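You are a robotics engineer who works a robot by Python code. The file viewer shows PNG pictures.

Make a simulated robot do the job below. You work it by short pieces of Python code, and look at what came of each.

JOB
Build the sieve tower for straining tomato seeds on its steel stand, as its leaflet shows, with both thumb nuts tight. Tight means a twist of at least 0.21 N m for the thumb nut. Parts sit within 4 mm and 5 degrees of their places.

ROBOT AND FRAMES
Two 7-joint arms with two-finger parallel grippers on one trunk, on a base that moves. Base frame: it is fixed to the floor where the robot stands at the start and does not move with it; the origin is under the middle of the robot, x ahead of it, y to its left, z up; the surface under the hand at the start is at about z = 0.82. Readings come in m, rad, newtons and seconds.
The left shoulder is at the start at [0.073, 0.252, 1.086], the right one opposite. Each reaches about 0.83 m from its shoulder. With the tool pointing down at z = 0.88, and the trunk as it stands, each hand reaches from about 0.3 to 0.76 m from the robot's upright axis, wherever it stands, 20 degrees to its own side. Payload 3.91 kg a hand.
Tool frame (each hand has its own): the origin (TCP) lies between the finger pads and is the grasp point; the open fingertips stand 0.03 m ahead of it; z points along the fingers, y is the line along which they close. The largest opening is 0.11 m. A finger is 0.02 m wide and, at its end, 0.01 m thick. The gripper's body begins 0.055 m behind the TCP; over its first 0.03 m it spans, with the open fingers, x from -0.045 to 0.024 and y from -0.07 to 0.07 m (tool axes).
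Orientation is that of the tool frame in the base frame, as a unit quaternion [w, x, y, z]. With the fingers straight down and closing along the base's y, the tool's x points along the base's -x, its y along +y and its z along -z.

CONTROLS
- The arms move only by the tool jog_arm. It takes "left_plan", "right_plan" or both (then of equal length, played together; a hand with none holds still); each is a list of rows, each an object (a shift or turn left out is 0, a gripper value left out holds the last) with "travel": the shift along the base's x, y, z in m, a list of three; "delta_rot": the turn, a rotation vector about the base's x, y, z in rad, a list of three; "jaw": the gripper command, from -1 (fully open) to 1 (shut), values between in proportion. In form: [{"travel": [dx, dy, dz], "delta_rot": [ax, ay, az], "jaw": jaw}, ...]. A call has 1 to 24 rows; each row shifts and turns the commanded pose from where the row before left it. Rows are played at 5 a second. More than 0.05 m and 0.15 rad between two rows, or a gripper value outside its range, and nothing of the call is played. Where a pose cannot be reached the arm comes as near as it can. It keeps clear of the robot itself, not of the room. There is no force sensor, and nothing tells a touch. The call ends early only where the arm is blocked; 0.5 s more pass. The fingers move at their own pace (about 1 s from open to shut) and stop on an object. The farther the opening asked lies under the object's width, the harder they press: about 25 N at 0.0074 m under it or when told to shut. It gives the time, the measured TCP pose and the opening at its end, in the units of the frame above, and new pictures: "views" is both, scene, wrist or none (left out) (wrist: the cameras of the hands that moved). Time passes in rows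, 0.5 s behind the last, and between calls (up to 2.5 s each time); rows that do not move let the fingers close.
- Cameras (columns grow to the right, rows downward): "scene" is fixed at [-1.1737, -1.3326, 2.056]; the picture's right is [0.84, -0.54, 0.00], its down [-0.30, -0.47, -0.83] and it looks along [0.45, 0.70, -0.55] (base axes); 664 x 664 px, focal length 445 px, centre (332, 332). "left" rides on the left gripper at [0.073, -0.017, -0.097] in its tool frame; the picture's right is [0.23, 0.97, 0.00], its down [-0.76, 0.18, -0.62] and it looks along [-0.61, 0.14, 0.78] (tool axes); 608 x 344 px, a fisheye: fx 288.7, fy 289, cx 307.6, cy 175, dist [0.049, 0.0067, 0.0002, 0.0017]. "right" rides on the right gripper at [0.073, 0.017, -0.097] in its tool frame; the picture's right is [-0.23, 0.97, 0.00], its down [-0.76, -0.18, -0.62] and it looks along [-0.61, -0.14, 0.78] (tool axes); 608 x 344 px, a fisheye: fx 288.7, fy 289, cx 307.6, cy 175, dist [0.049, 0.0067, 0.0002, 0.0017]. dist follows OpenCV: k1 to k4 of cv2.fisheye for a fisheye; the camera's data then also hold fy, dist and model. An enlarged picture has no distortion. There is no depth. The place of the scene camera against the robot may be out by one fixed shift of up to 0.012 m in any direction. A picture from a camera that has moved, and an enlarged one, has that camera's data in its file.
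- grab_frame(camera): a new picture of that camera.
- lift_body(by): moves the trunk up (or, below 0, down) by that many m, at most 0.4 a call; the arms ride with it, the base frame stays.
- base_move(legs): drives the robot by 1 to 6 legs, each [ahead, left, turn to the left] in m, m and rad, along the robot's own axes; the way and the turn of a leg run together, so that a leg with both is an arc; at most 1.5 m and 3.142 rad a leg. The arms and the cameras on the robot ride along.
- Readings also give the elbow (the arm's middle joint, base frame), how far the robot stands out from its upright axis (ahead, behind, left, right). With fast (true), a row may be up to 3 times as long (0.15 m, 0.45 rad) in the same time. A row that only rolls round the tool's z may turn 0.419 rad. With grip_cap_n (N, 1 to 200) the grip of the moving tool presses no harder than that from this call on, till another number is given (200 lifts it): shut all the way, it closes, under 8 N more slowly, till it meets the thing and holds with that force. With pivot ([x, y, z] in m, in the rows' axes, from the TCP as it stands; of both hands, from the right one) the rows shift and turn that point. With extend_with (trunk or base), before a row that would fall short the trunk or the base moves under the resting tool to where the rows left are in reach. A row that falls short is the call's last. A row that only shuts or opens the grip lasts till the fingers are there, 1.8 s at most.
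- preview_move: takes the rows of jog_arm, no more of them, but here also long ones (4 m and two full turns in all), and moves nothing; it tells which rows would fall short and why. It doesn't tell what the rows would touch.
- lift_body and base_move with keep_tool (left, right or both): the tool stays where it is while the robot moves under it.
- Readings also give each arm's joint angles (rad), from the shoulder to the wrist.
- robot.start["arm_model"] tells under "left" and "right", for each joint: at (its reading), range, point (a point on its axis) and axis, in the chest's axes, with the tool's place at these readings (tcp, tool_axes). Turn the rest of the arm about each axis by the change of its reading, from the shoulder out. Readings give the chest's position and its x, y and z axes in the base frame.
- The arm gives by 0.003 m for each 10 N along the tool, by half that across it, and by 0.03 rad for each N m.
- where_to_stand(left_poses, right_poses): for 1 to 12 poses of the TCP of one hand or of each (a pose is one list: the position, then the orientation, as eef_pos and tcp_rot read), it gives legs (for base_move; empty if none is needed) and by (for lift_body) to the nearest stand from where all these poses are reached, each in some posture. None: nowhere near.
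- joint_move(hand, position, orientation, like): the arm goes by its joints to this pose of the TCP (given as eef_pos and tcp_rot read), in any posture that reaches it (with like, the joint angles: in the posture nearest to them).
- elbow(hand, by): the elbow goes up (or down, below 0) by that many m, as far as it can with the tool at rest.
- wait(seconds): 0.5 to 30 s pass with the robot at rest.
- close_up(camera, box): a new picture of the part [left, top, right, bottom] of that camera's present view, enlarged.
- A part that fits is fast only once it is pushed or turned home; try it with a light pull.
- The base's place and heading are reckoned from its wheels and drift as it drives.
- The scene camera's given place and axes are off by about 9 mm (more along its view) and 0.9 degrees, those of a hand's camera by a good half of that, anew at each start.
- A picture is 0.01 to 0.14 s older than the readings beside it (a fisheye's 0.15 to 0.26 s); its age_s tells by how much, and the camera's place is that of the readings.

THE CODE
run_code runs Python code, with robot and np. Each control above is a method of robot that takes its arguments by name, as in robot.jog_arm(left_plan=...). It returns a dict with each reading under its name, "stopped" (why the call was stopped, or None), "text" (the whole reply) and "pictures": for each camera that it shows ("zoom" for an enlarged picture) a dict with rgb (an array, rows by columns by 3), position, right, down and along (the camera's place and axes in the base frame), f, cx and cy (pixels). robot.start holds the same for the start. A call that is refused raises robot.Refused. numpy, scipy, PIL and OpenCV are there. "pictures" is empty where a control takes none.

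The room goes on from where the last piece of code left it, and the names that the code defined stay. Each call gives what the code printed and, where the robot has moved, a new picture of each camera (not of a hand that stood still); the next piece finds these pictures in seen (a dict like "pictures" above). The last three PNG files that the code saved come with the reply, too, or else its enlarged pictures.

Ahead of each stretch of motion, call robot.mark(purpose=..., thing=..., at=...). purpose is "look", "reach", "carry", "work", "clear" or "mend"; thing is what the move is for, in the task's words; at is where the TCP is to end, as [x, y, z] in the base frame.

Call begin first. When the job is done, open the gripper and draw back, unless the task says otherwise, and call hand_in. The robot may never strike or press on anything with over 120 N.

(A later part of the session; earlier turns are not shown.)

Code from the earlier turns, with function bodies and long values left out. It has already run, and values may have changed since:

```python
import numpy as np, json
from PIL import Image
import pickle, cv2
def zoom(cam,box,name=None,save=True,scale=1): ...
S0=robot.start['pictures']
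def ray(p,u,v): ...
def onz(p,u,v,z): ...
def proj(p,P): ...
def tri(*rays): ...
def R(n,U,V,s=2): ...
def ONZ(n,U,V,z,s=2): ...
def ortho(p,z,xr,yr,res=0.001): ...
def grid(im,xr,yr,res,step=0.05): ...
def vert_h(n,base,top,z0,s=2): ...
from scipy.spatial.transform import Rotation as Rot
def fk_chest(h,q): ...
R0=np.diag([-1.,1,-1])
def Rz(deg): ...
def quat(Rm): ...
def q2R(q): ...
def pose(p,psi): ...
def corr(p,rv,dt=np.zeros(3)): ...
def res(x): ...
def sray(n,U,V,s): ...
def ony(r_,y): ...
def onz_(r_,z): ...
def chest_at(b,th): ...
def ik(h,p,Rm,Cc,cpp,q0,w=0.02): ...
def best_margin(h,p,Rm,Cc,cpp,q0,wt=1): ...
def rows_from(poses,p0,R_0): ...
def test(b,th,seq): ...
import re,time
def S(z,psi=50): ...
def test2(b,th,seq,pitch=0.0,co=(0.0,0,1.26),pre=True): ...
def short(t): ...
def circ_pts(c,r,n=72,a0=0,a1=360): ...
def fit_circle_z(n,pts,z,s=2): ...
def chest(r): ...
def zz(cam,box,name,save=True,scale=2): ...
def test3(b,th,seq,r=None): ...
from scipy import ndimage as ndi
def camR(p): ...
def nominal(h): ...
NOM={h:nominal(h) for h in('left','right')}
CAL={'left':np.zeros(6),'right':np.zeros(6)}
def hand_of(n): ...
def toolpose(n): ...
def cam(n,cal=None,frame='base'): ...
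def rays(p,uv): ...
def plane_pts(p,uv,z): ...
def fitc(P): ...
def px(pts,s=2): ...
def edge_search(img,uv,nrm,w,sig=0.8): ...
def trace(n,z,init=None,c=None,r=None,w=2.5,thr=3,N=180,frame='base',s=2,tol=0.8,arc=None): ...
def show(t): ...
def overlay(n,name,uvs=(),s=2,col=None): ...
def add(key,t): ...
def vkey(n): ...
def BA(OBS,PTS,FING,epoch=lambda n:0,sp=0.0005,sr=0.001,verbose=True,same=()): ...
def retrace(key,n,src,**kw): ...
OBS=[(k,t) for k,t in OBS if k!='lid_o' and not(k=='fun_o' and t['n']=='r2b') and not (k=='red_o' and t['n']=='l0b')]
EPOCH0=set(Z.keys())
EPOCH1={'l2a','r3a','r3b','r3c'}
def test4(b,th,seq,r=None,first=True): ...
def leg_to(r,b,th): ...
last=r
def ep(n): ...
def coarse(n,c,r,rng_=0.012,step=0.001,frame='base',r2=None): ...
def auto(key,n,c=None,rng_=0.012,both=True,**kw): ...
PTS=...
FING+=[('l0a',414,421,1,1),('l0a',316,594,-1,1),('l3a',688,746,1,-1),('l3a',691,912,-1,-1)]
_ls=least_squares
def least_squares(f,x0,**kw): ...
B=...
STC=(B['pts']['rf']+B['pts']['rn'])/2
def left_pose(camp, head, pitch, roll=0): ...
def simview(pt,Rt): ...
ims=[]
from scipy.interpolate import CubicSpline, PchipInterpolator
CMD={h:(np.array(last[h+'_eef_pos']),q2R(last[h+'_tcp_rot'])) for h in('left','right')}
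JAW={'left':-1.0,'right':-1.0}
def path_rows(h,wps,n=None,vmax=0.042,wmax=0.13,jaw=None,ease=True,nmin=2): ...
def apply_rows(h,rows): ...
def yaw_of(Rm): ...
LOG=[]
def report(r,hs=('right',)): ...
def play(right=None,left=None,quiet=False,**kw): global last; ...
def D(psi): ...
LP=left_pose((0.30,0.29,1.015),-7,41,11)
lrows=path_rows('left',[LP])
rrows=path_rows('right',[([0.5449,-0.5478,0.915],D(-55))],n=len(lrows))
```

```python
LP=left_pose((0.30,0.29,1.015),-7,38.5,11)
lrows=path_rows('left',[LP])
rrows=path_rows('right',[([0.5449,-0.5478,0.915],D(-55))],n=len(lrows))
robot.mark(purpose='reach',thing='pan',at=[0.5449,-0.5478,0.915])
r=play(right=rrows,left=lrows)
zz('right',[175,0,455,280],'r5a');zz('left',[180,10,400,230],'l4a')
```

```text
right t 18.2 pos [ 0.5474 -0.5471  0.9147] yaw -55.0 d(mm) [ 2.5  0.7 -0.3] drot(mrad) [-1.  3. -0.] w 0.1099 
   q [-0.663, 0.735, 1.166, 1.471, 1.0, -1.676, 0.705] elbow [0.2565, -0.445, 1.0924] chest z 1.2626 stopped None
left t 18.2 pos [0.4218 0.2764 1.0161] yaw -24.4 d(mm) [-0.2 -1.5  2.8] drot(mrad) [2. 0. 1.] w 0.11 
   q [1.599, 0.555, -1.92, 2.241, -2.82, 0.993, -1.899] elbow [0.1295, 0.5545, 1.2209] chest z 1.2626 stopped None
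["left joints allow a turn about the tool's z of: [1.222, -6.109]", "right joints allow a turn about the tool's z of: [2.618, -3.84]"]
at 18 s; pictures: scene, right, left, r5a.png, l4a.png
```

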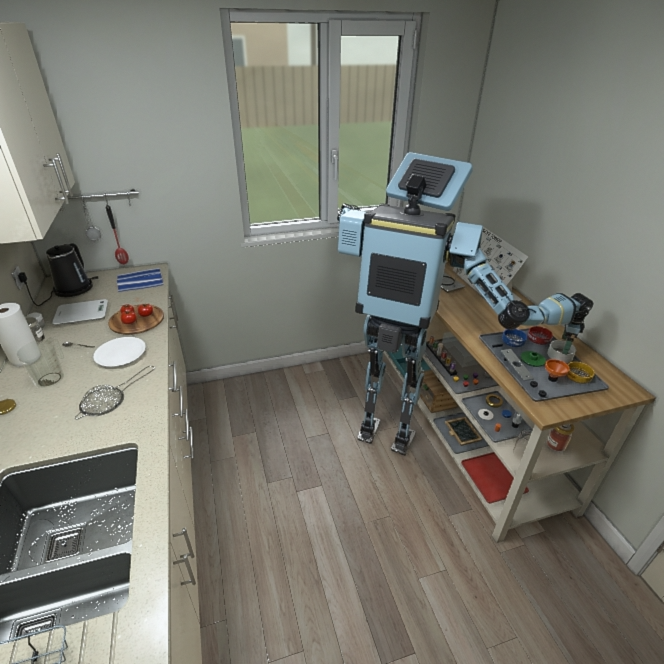

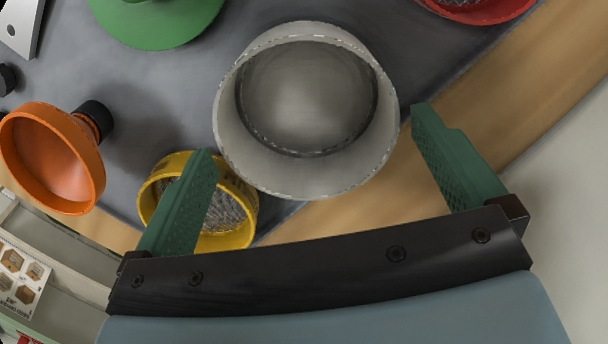

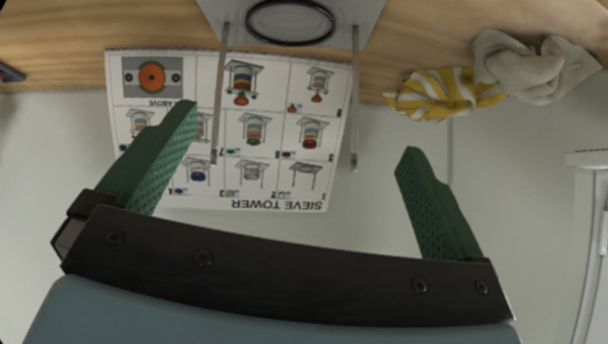

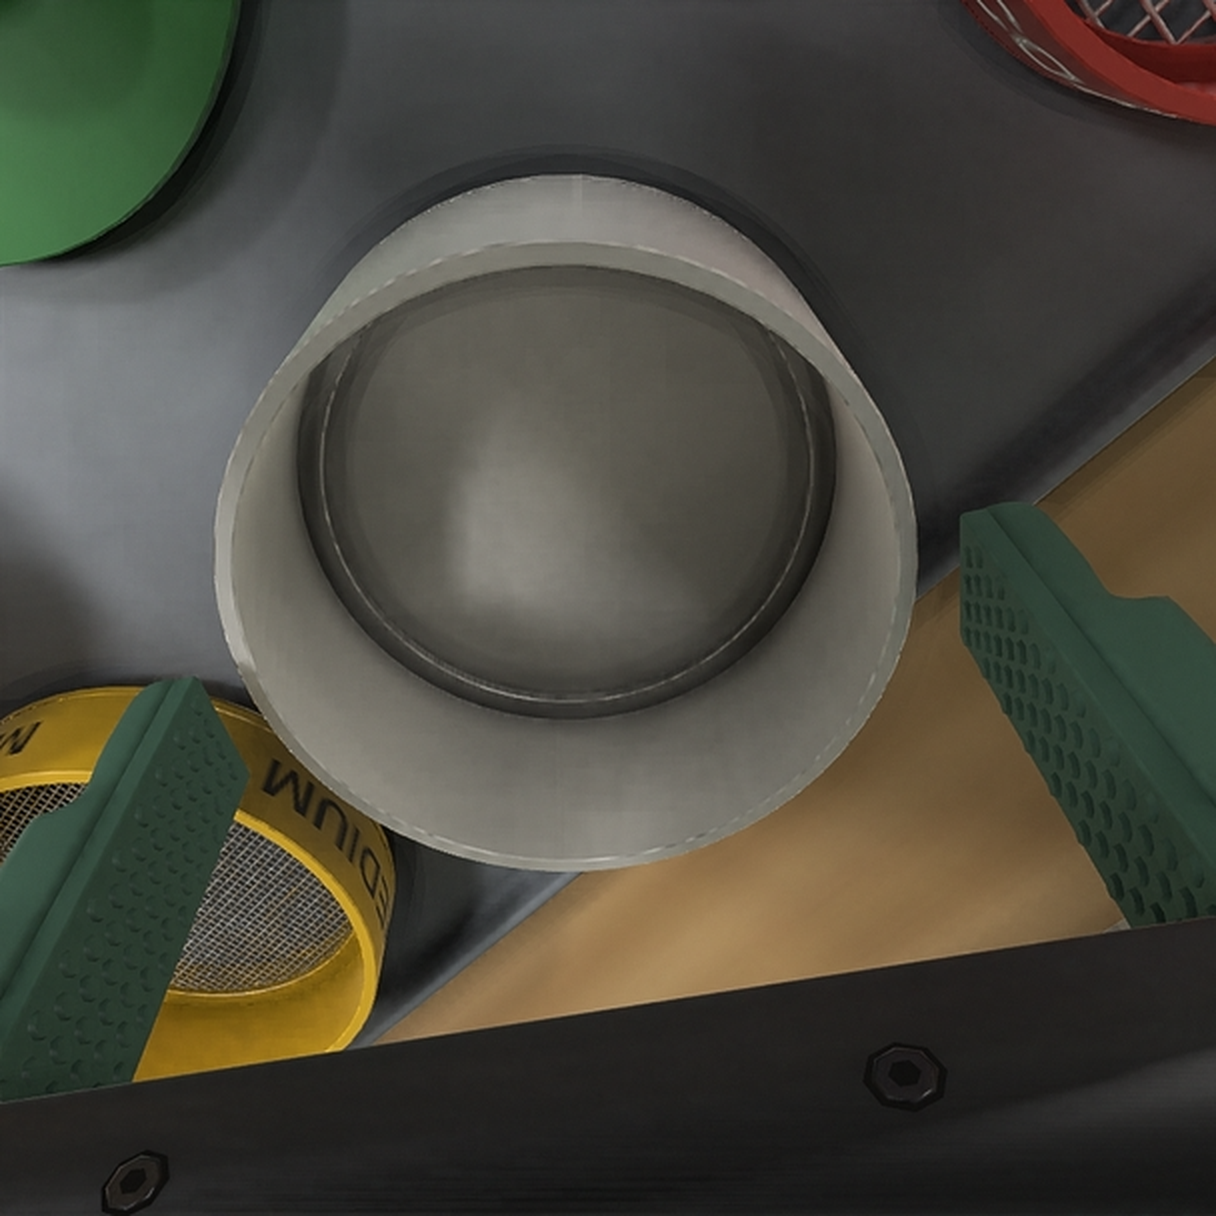

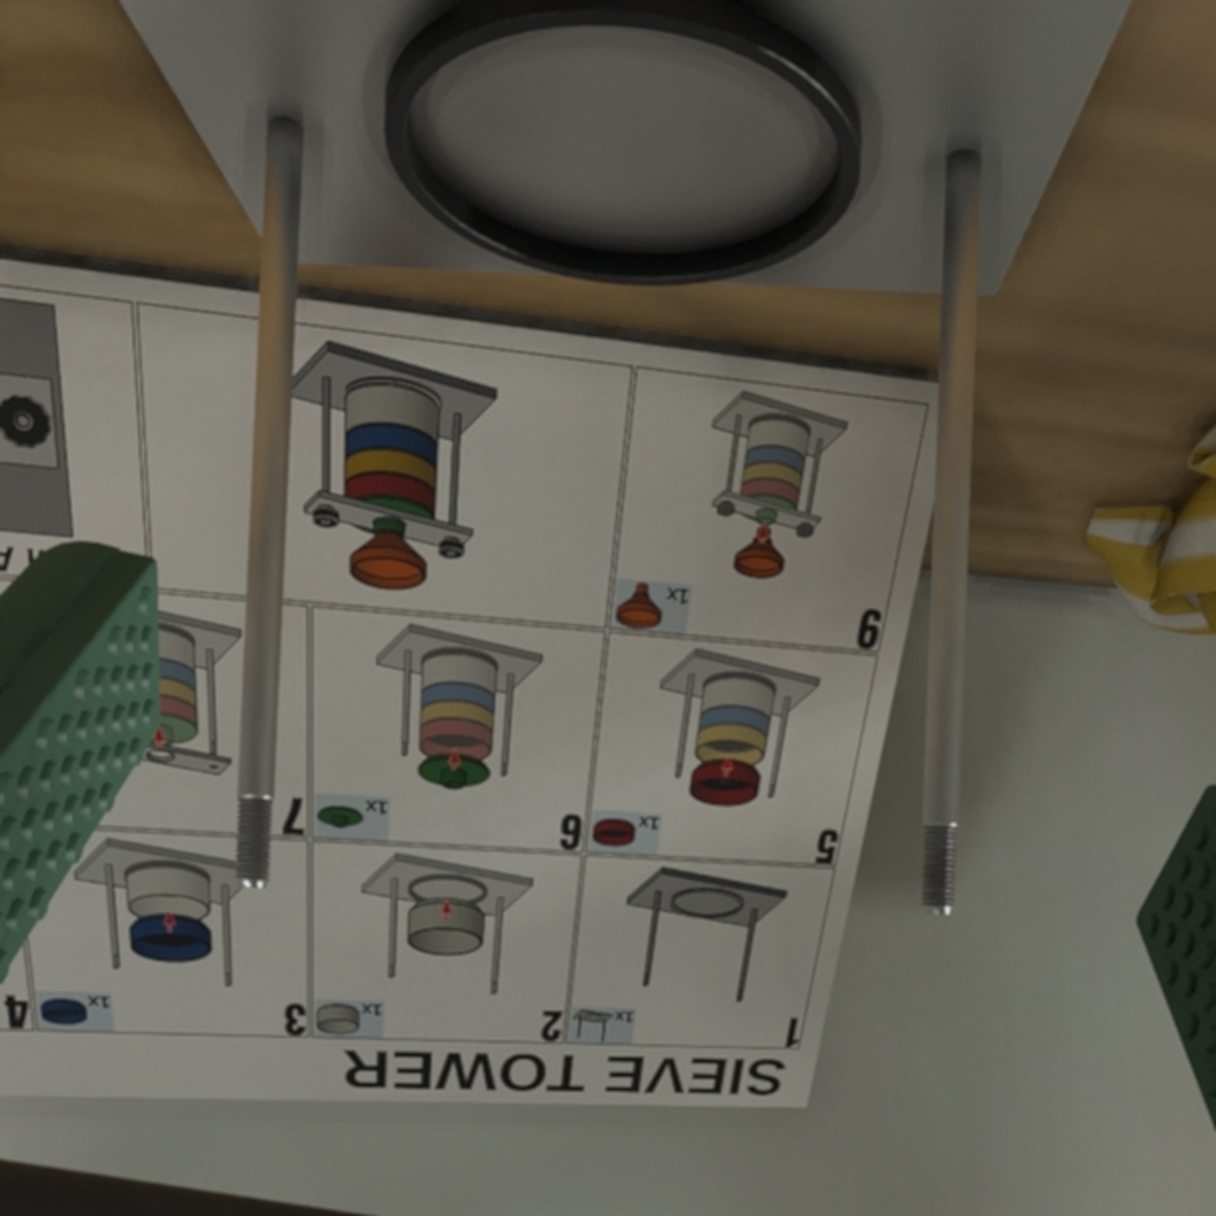

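```python
zz('right',[0,70,130,230],'r5b',save=False);zz('right',[125,130,275,270],'r5c',save=False);zz('left',[190,0,390,60],'l4b')
auto('pan','r5a',rng_=0.004,both=False);auto('fun','r5b',rng_=0.004);auto('yel','r5c',rng_=0.004,both=False)
OBS=[(k,t) for k,t in OBS if k!='pan_i']
PTS+=[('rn','l4a',253,886),('rf','l4a',938,911),('D','l4a',997,294)]
SAME=[('red_o','blu_o',(2,3),1e-4),('yel_o','blu_o',(2,3),1e-4),('fun_o','fun_i',(0,1,2),1e-4),('pan_o','blu_o',(3,),1e-4)]
B=BA(OBS,PTS,FING,epoch=ep,sr=0.0015,sp=0.0007,same=SAME,verbose=False)
def brief(B):
    print('right',B['right'],'left',B['left'])
    for k,v in B['circ'].items(): print(k,v)
    for k,v in B['pts'].items(): print(k,v)
brief(B);CAL['right']=B['right'].copy();CAL['left']=B['left'].copy()
def in_tool(n,t,r):
    """centre of a traced circle of known radius, in the tool frame, plane normal = tool z"""
    p=cam(n,frame='tool')
    def f(x):
        Q,d=plane_pts(p,t['uv'],x[2]);return (np.linalg.norm(Q[:,:2]-x[:2],axis=1)-r)/d*p['f']
    s=_ls(f,[0,0,0.03],x_scale=1e-3,loss='soft_l1');return s.x,np.sqrt((s.fun**2).mean())
t=[t for k,t in OBS if k=='pan_o' and t['n']=='r5a'][0]
print(in_tool('r5a',t,B['circ']['pan_o'][3]),toolpose('r5a')[1],B['views'][vkey('r5a')])
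```

```text
r5a [ 0.5449 -0.5475  0.8755] 0.05239 rms 0.21 138
r5b [ 0.3808 -0.6257  0.8937] 0.04506 rms 0.32 161
r5b [ 0.3809 -0.6256  0.8937] 0.04188 rms 0.17 176
r5c [ 0.4919 -0.6713  0.8577] 0.05242 rms 0.25 98
right [-0.0046  0.0034  0.0021  0.0056  0.0006 -0.0031] left [-0.0004  0.0033 -0.005   0.0022  0.0013  0.0008]
blu_o [ 0.4672 -0.3558  0.8572  0.0527]
fun_i [ 0.3799 -0.6266  0.8933  0.0422]
fun_o [ 0.3799 -0.6266  0.8934  0.0451]
neck_i [ 0.421  -0.4972  0.8536  0.0126]
pan_o [ 0.545  -0.5477  0.8751  0.0527]
red_o [ 0.5869 -0.4074  0.8572  0.0527]
yel_o [ 0.4917 -0.6721  0.8572  0.0526]
A [0.532  0.1455 0.8368]
B [0.5495 0.3394 0.8385]
C [0.661  0.1342 0.8317]
D [0.6721 0.3268 0.8415]
c1 [ 0.3294 -0.3901  0.8438]
c2 [ 0.3761 -0.4069  0.8444]
c3 [ 0.2649 -0.5684  0.8273]
c4 [ 0.3114 -0.5855  0.8271]
h+ [ 0.3471 -0.4144  0.8427]
h- [ 0.2938 -0.5614  0.8287]
n1 [ 0.2738 -0.6099  0.8372]
n2 [ 0.2538 -0.6654  0.8371]
rf [0.6107 0.3122 1.0086]
rn [0.5974 0.1598 1.008 ]
(array([ 0.0015, -0.0008,  0.0392]), np.float64(0.25956589371189653)) [ 0.5468 -0.5485  0.9139] [ 0.0006  0.0001 -0.     -0.0001  0.0001  0.0006]
at 18 s; pictures: l4b.png
```

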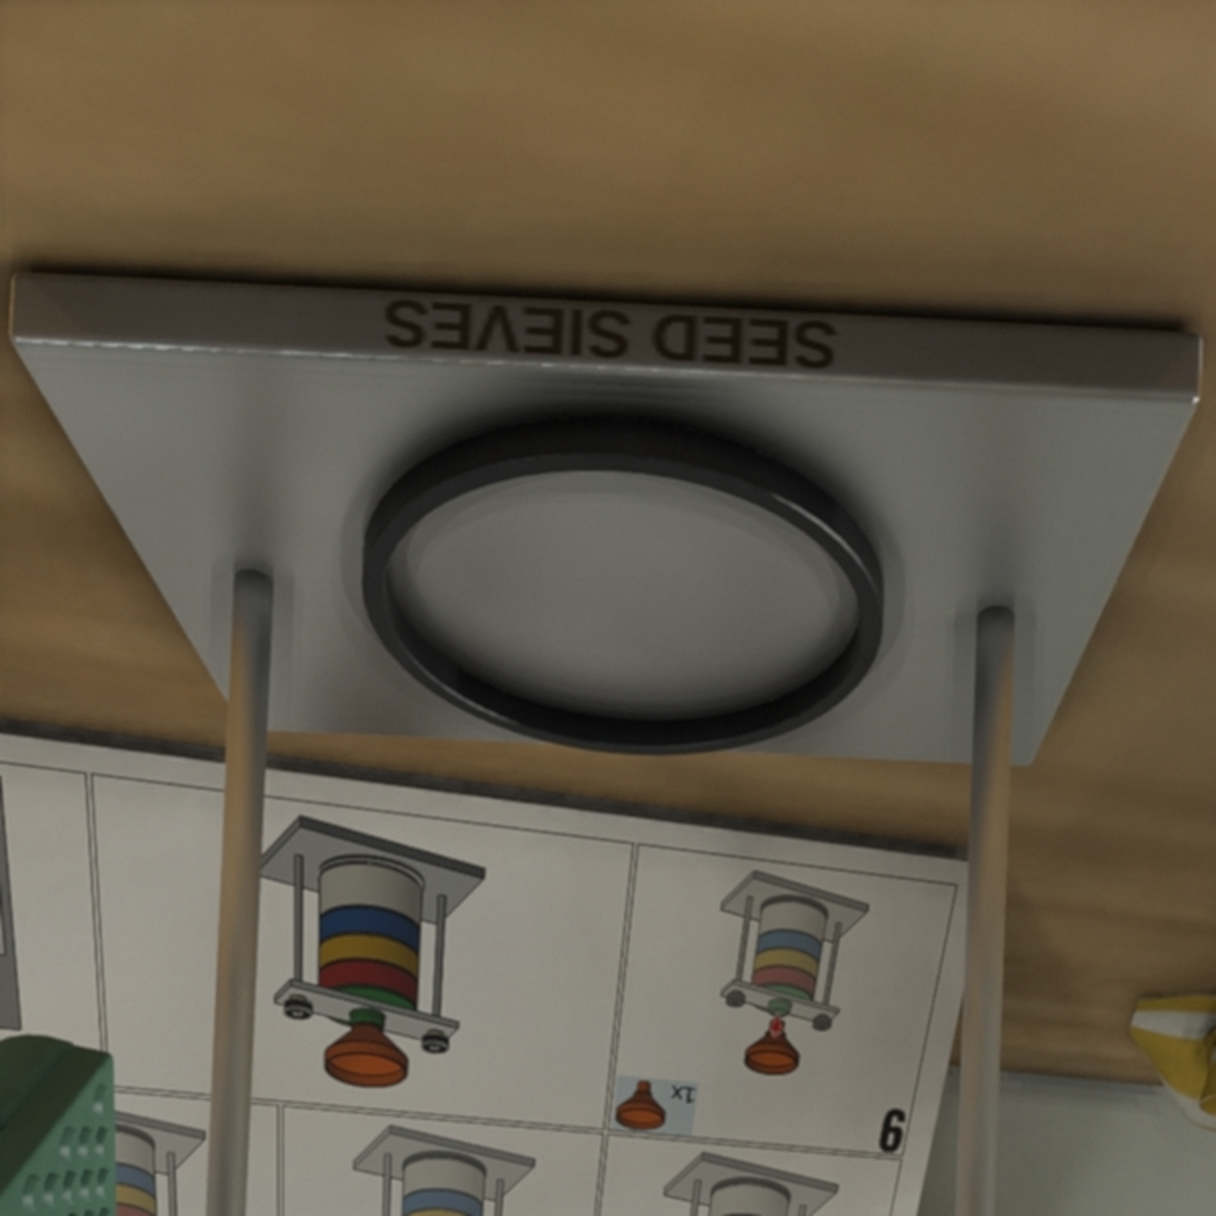

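```python
CMD['right']=(np.array([0.5467,-0.5484,0.9145]),CMD['right'][1])
robot.mark(purpose='reach',thing='pan',at=[0.545,-0.5477,0.887])
rows=path_rows('right',[([0.545,-0.5477,0.908],D(-55)),([0.545,-0.5477,0.887],D(-55))],n=4)
r=play(right=rows+[{'travel':[0,0,0]},{'jaw':1.0}])
zz('right',[155,0,475,320],'r6a')
```

```text
right t 20.3 pos [ 0.5447 -0.5474  0.8879] yaw -55.0 d(mm) [-0.3  0.3  0.9] drot(mrad) [-4.  2. -0.] w 0.104 
   q [-0.637, 0.714, 1.112, 1.436, 0.976, -1.618, 0.688] elbow [0.2569, -0.4424, 1.0803] chest z 1.2626 stopped None
["right joints allow a turn about the tool's z of: [3.665, -3.84]"]
at 20 s; pictures: scene, right, r6a.png
```

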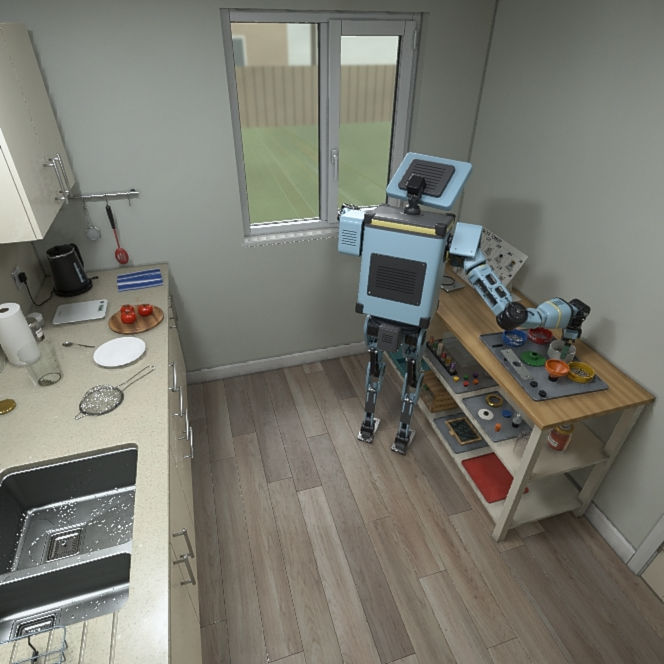

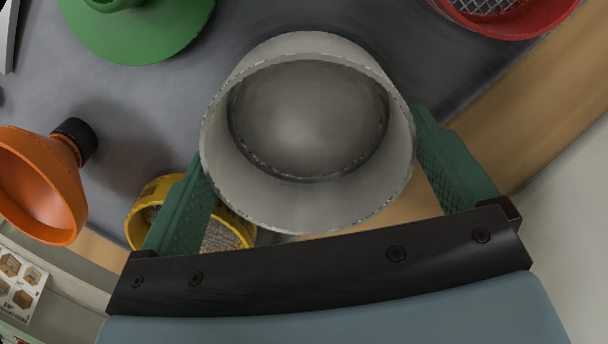

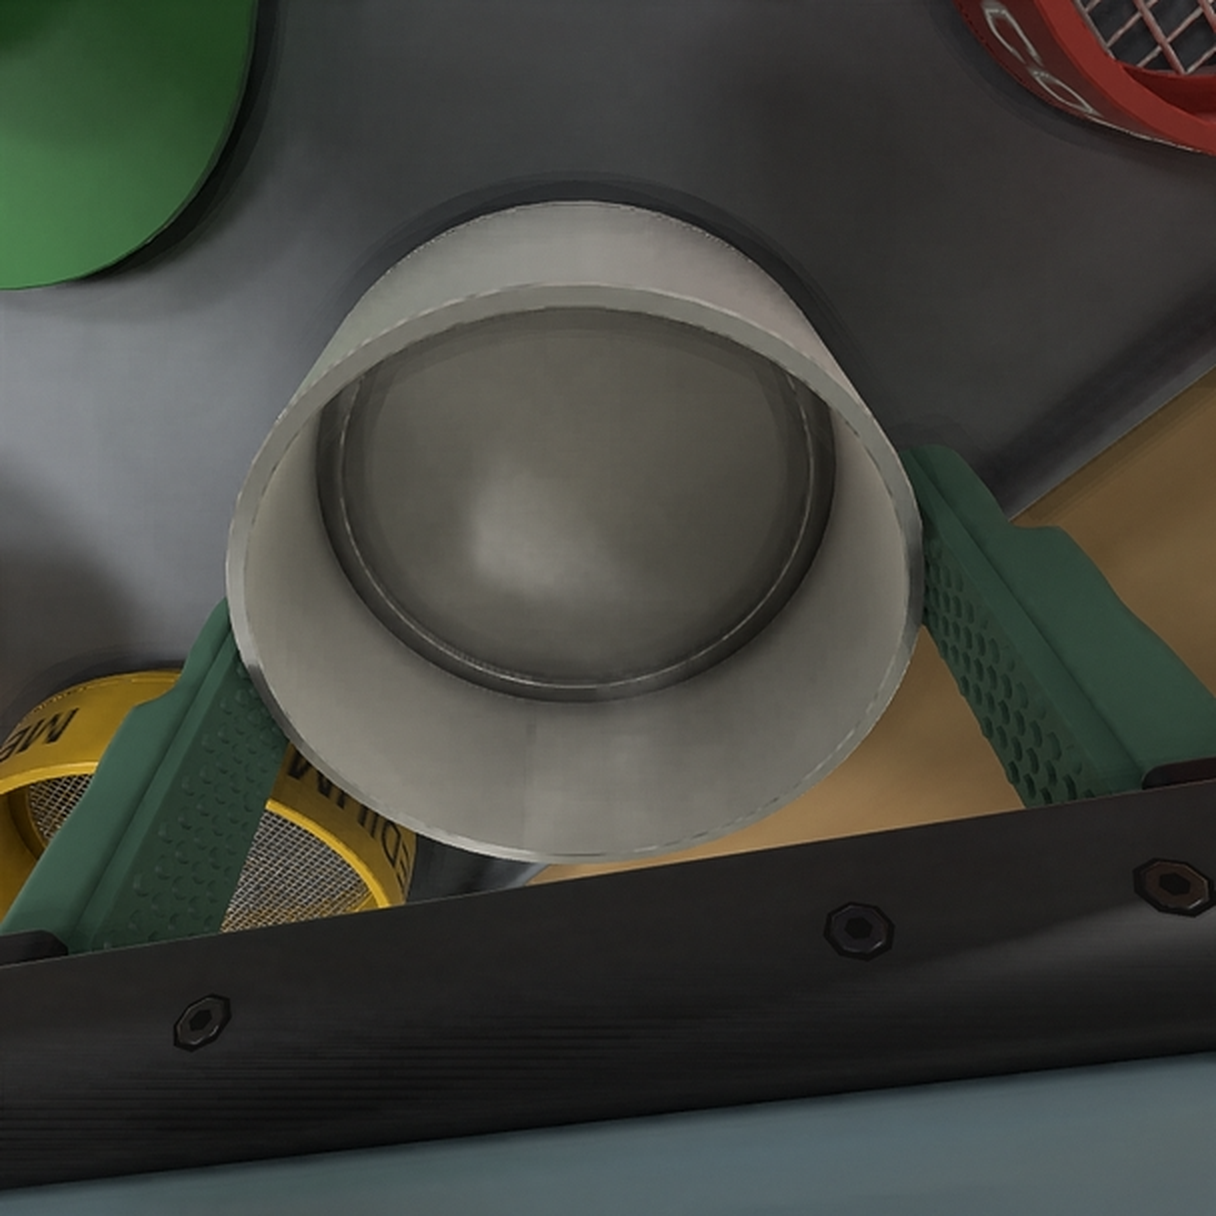

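```python
RO=0.0526
def held(n,z,r=RO,c=(0,0),w=4,**kw):
    cc=coarse(n,np.array([c[0],c[1],z]),r,0.003,0.0005,frame='tool',r2=r-0.003)
    t=trace(n,z,c=cc,r=r,w=w,frame='tool',**kw);x,e=in_tool(n,t,r);print('held',x,'rms %.2f'%e,t['k'],'r at z',round(t['r'],5));return x,t
x,t=held('r6a',0.0125,w=3)
robot.mark(purpose='carry',thing='pan',at=[0.604,0.236,0.897])
wps=[([0.546,-0.547,0.93],D(-54)),([0.562,-0.43,1.0],D(-35)),([0.58,-0.15,1.065],D(5)),([0.595,0.08,1.095],D(36)),([0.604,0.236,1.095],D(50))]
rows=path_rows('right',wps,vmax=0.047);print(len(rows),max(np.linalg.norm(w['travel']) for w in rows))
pv=robot.preview_move(right_plan=rows)['text'];print(pv)
if pv.startswith('every'):
    r=play(right=rows)
```

```text
held [-0.0038 -0.0011  0.0136] rms 0.42 95 r at z 0.0521
21 0.04453169206218555
right hand would fall short: row 19, 20, 21 (row 19: joint 1, 2 at its end (1 is at the shoulder); short by 0.017 m and 0.035 rad; another posture of the arm reaches the last pose; with extend_with the robot looks for a place from which the rows are in reach)
at 20 s; pictures: scene
```

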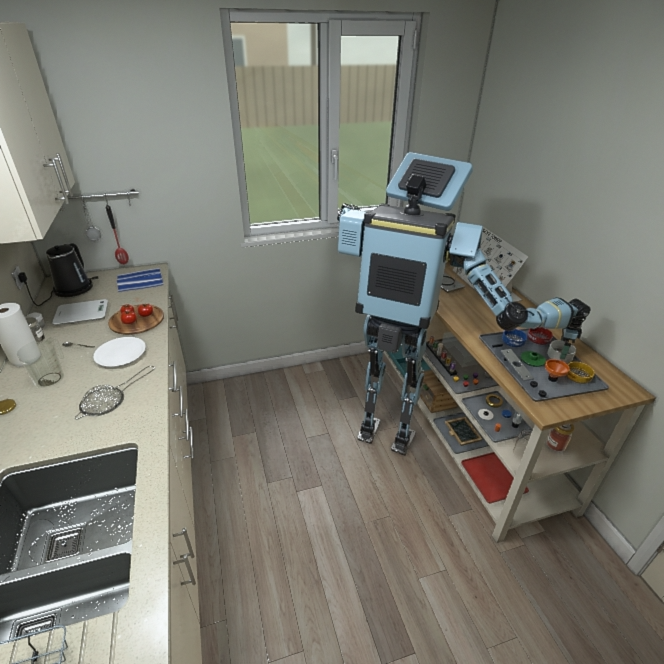

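```python
t=trace('r6a',0.0125,[(226,575),(575,863),(922,560),(575,283),(300,773),(850,770)],frame='tool');print(in_tool('r6a',t,RO),t['k'])
ti=trace('r6a',0.0125,[(243,575),(575,853),(907,560),(575,307)],frame='tool');print(in_tool('r6a',ti,RO-0.003),ti['k'])
overlay('r6a','ov1',[t['uv'],ti['uv']])
for wps in([([0.546,-0.547,0.925],D(-54)),([0.565,-0.45,0.965],D(-38)),([0.59,-0.15,0.98],D(5)),([0.59,0.02,1.06],D(28)),([0.597,0.12,1.093],D(40)),([0.604,0.236,1.095],D(50))],
 [([0.546,-0.547,0.925],D(-54)),([0.565,-0.45,0.955],D(-38)),([0.59,-0.08,0.97],D(10)),([0.59,0.03,1.05],D(28)),([0.597,0.11,1.093],D(40)),([0.604,0.236,1.095],D(50))]):
    rows=path_rows('right',wps,vmax=0.047);print(len(rows),robot.preview_move(right_plan=rows)['text'])
```

```text
(array([-0.0006, -0.0002,  0.0109]), np.float64(0.33973183070610014)) 160
(array([ 0.0003, -0.    ,  0.0094]), np.float64(0.34320498743429884)) 125
21 every row is in reach
21 every row is in reach
at 20 s; pictures: scene, ov1.png
```

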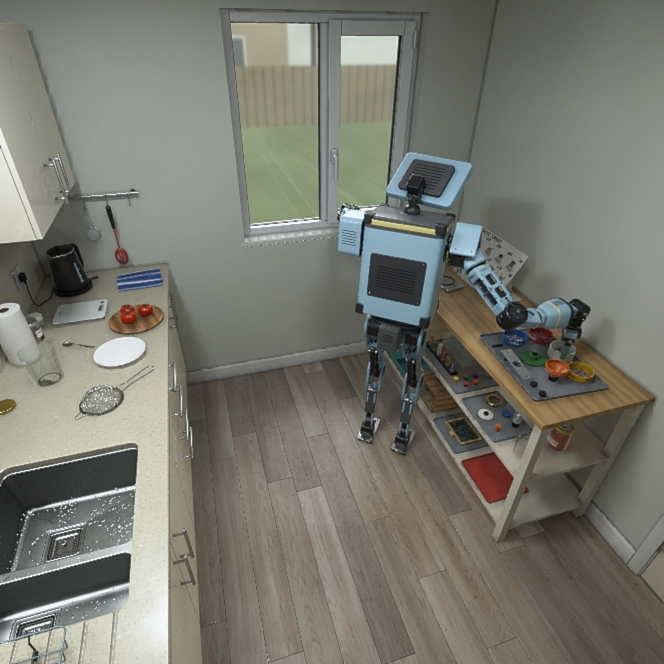

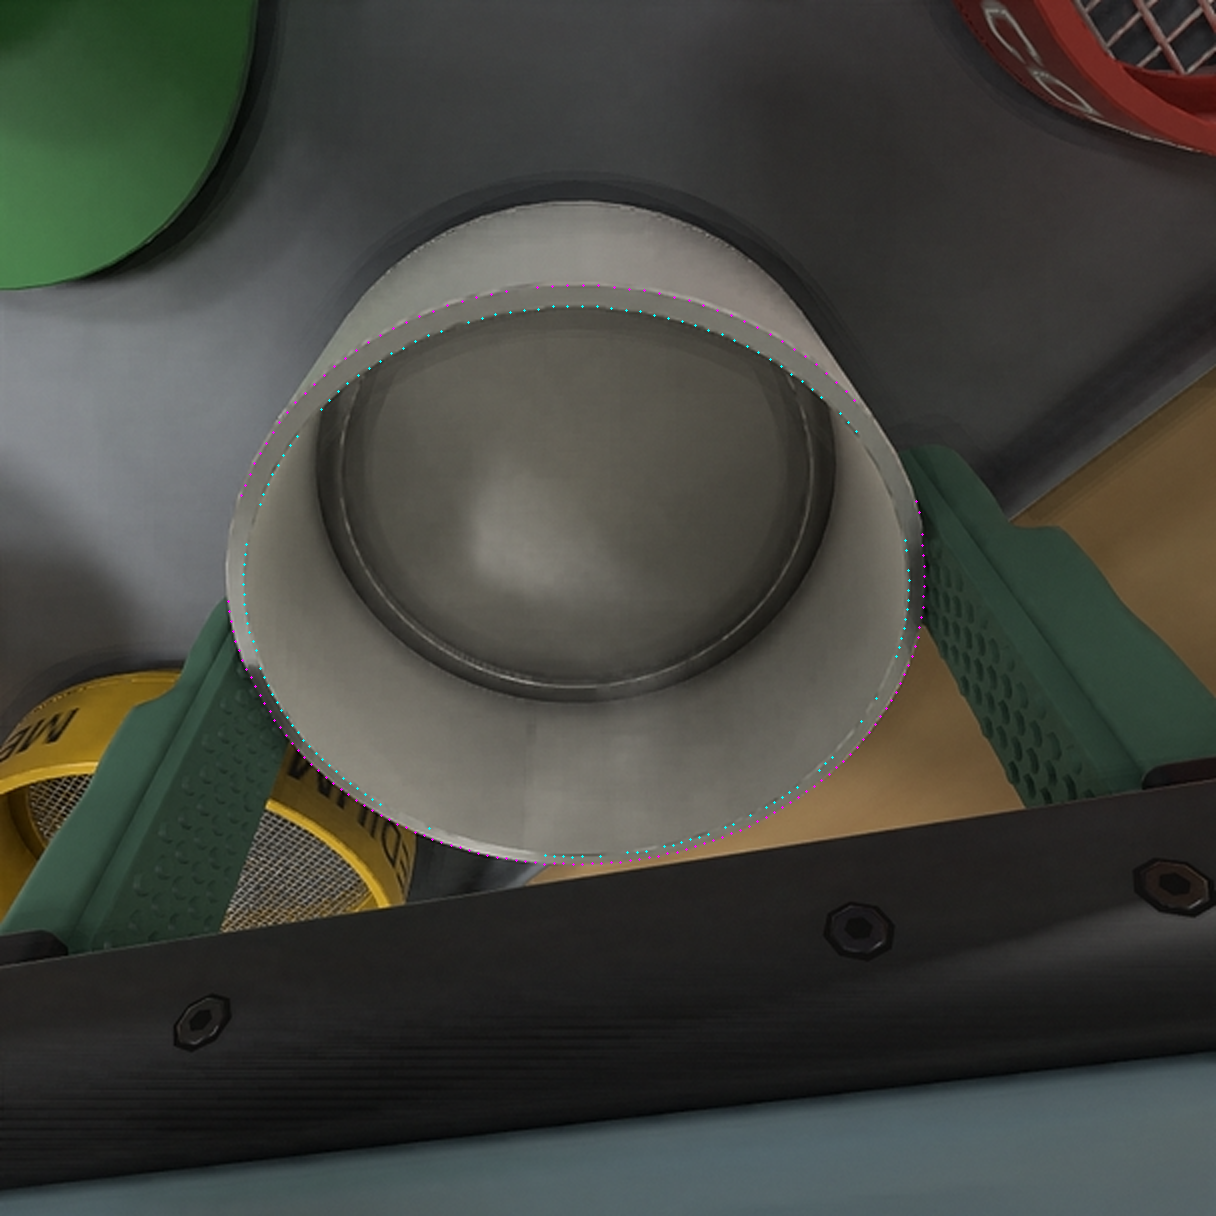

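```python
robot.mark(purpose='carry',thing='pan',at=[0.604,0.236,0.897])
r=play(right=rows)
zz('right',[130,0,480,320],'r7a');zz('left',[180,10,400,230],'l5a')
```

```text
right t 25.3 pos [0.604  0.2351 1.0966] yaw 50.1 d(mm) [ 0.  -0.9  1.6] drot(mrad) [-0. -4.  1.] w 0.104 
   q [1.583, 0.403, -1.285, 1.41, 1.41, -1.784, 0.693] elbow [0.5697, -0.0683, 1.2263] chest z 1.2608 stopped None
["right joints allow a turn about the tool's z of: [2.269, -3.665]"]
at 25 s; pictures: scene, right, r7a.png, l5a.png
```

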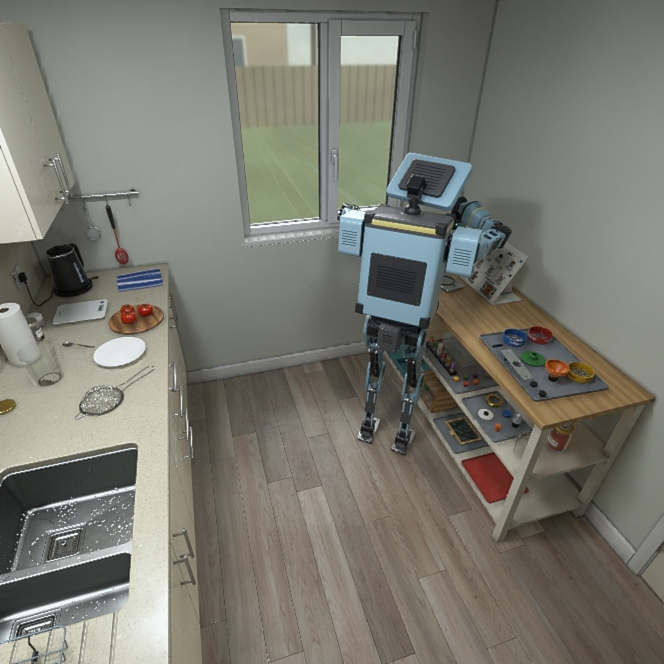

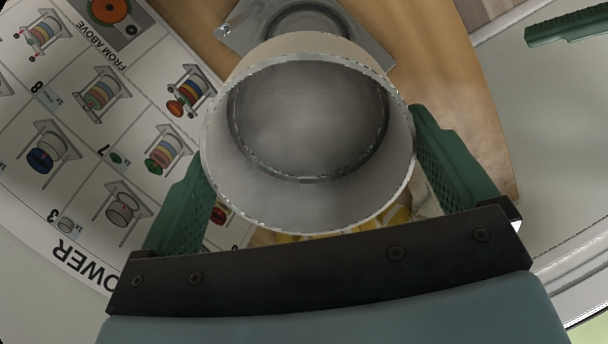

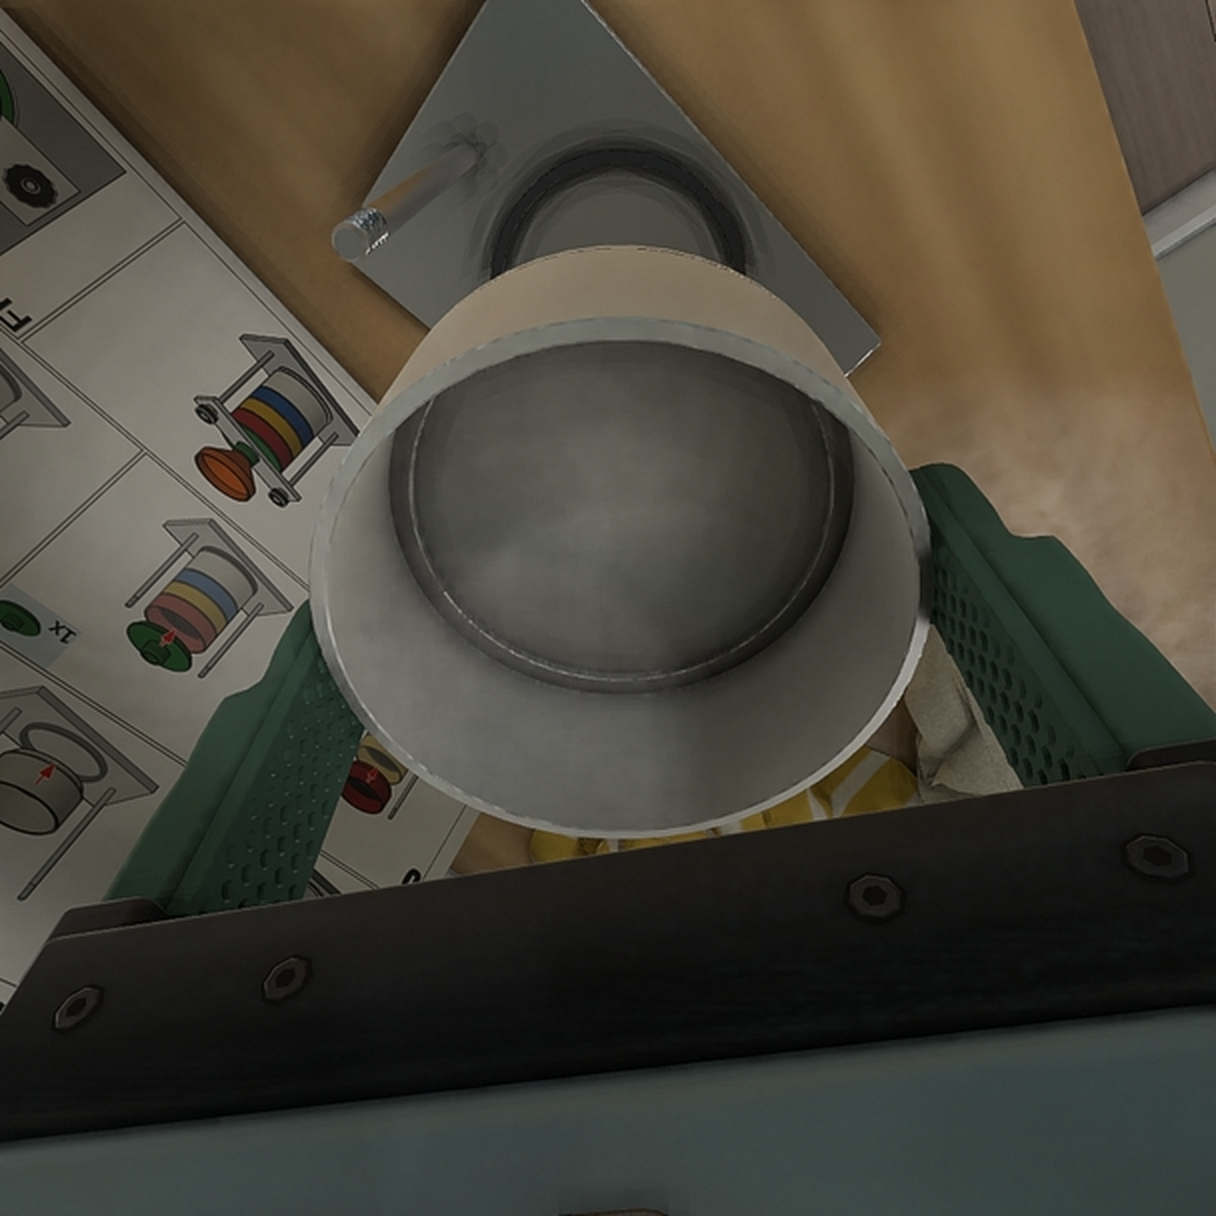

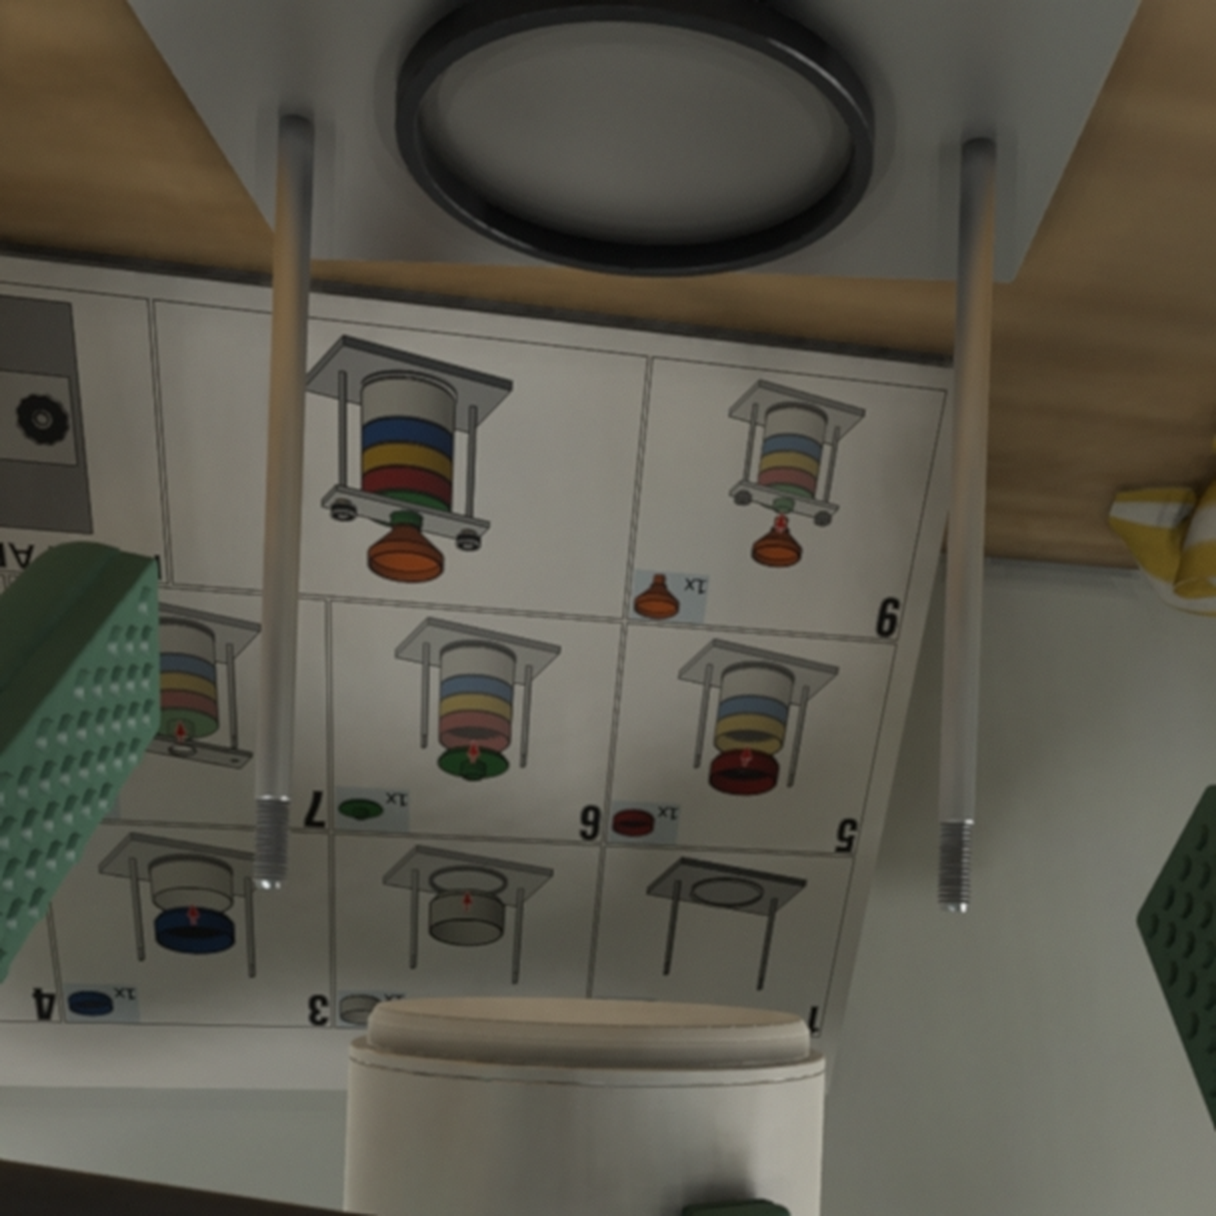

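```python
zz('right',[205,0,405,60],'r7b');zz('left',[190,0,390,60],'l5b');zz('right',[205,10,255,60],'r7c')
```

```text
at 25 s; pictures: r7b.png, l5b.png, r7c.png
```

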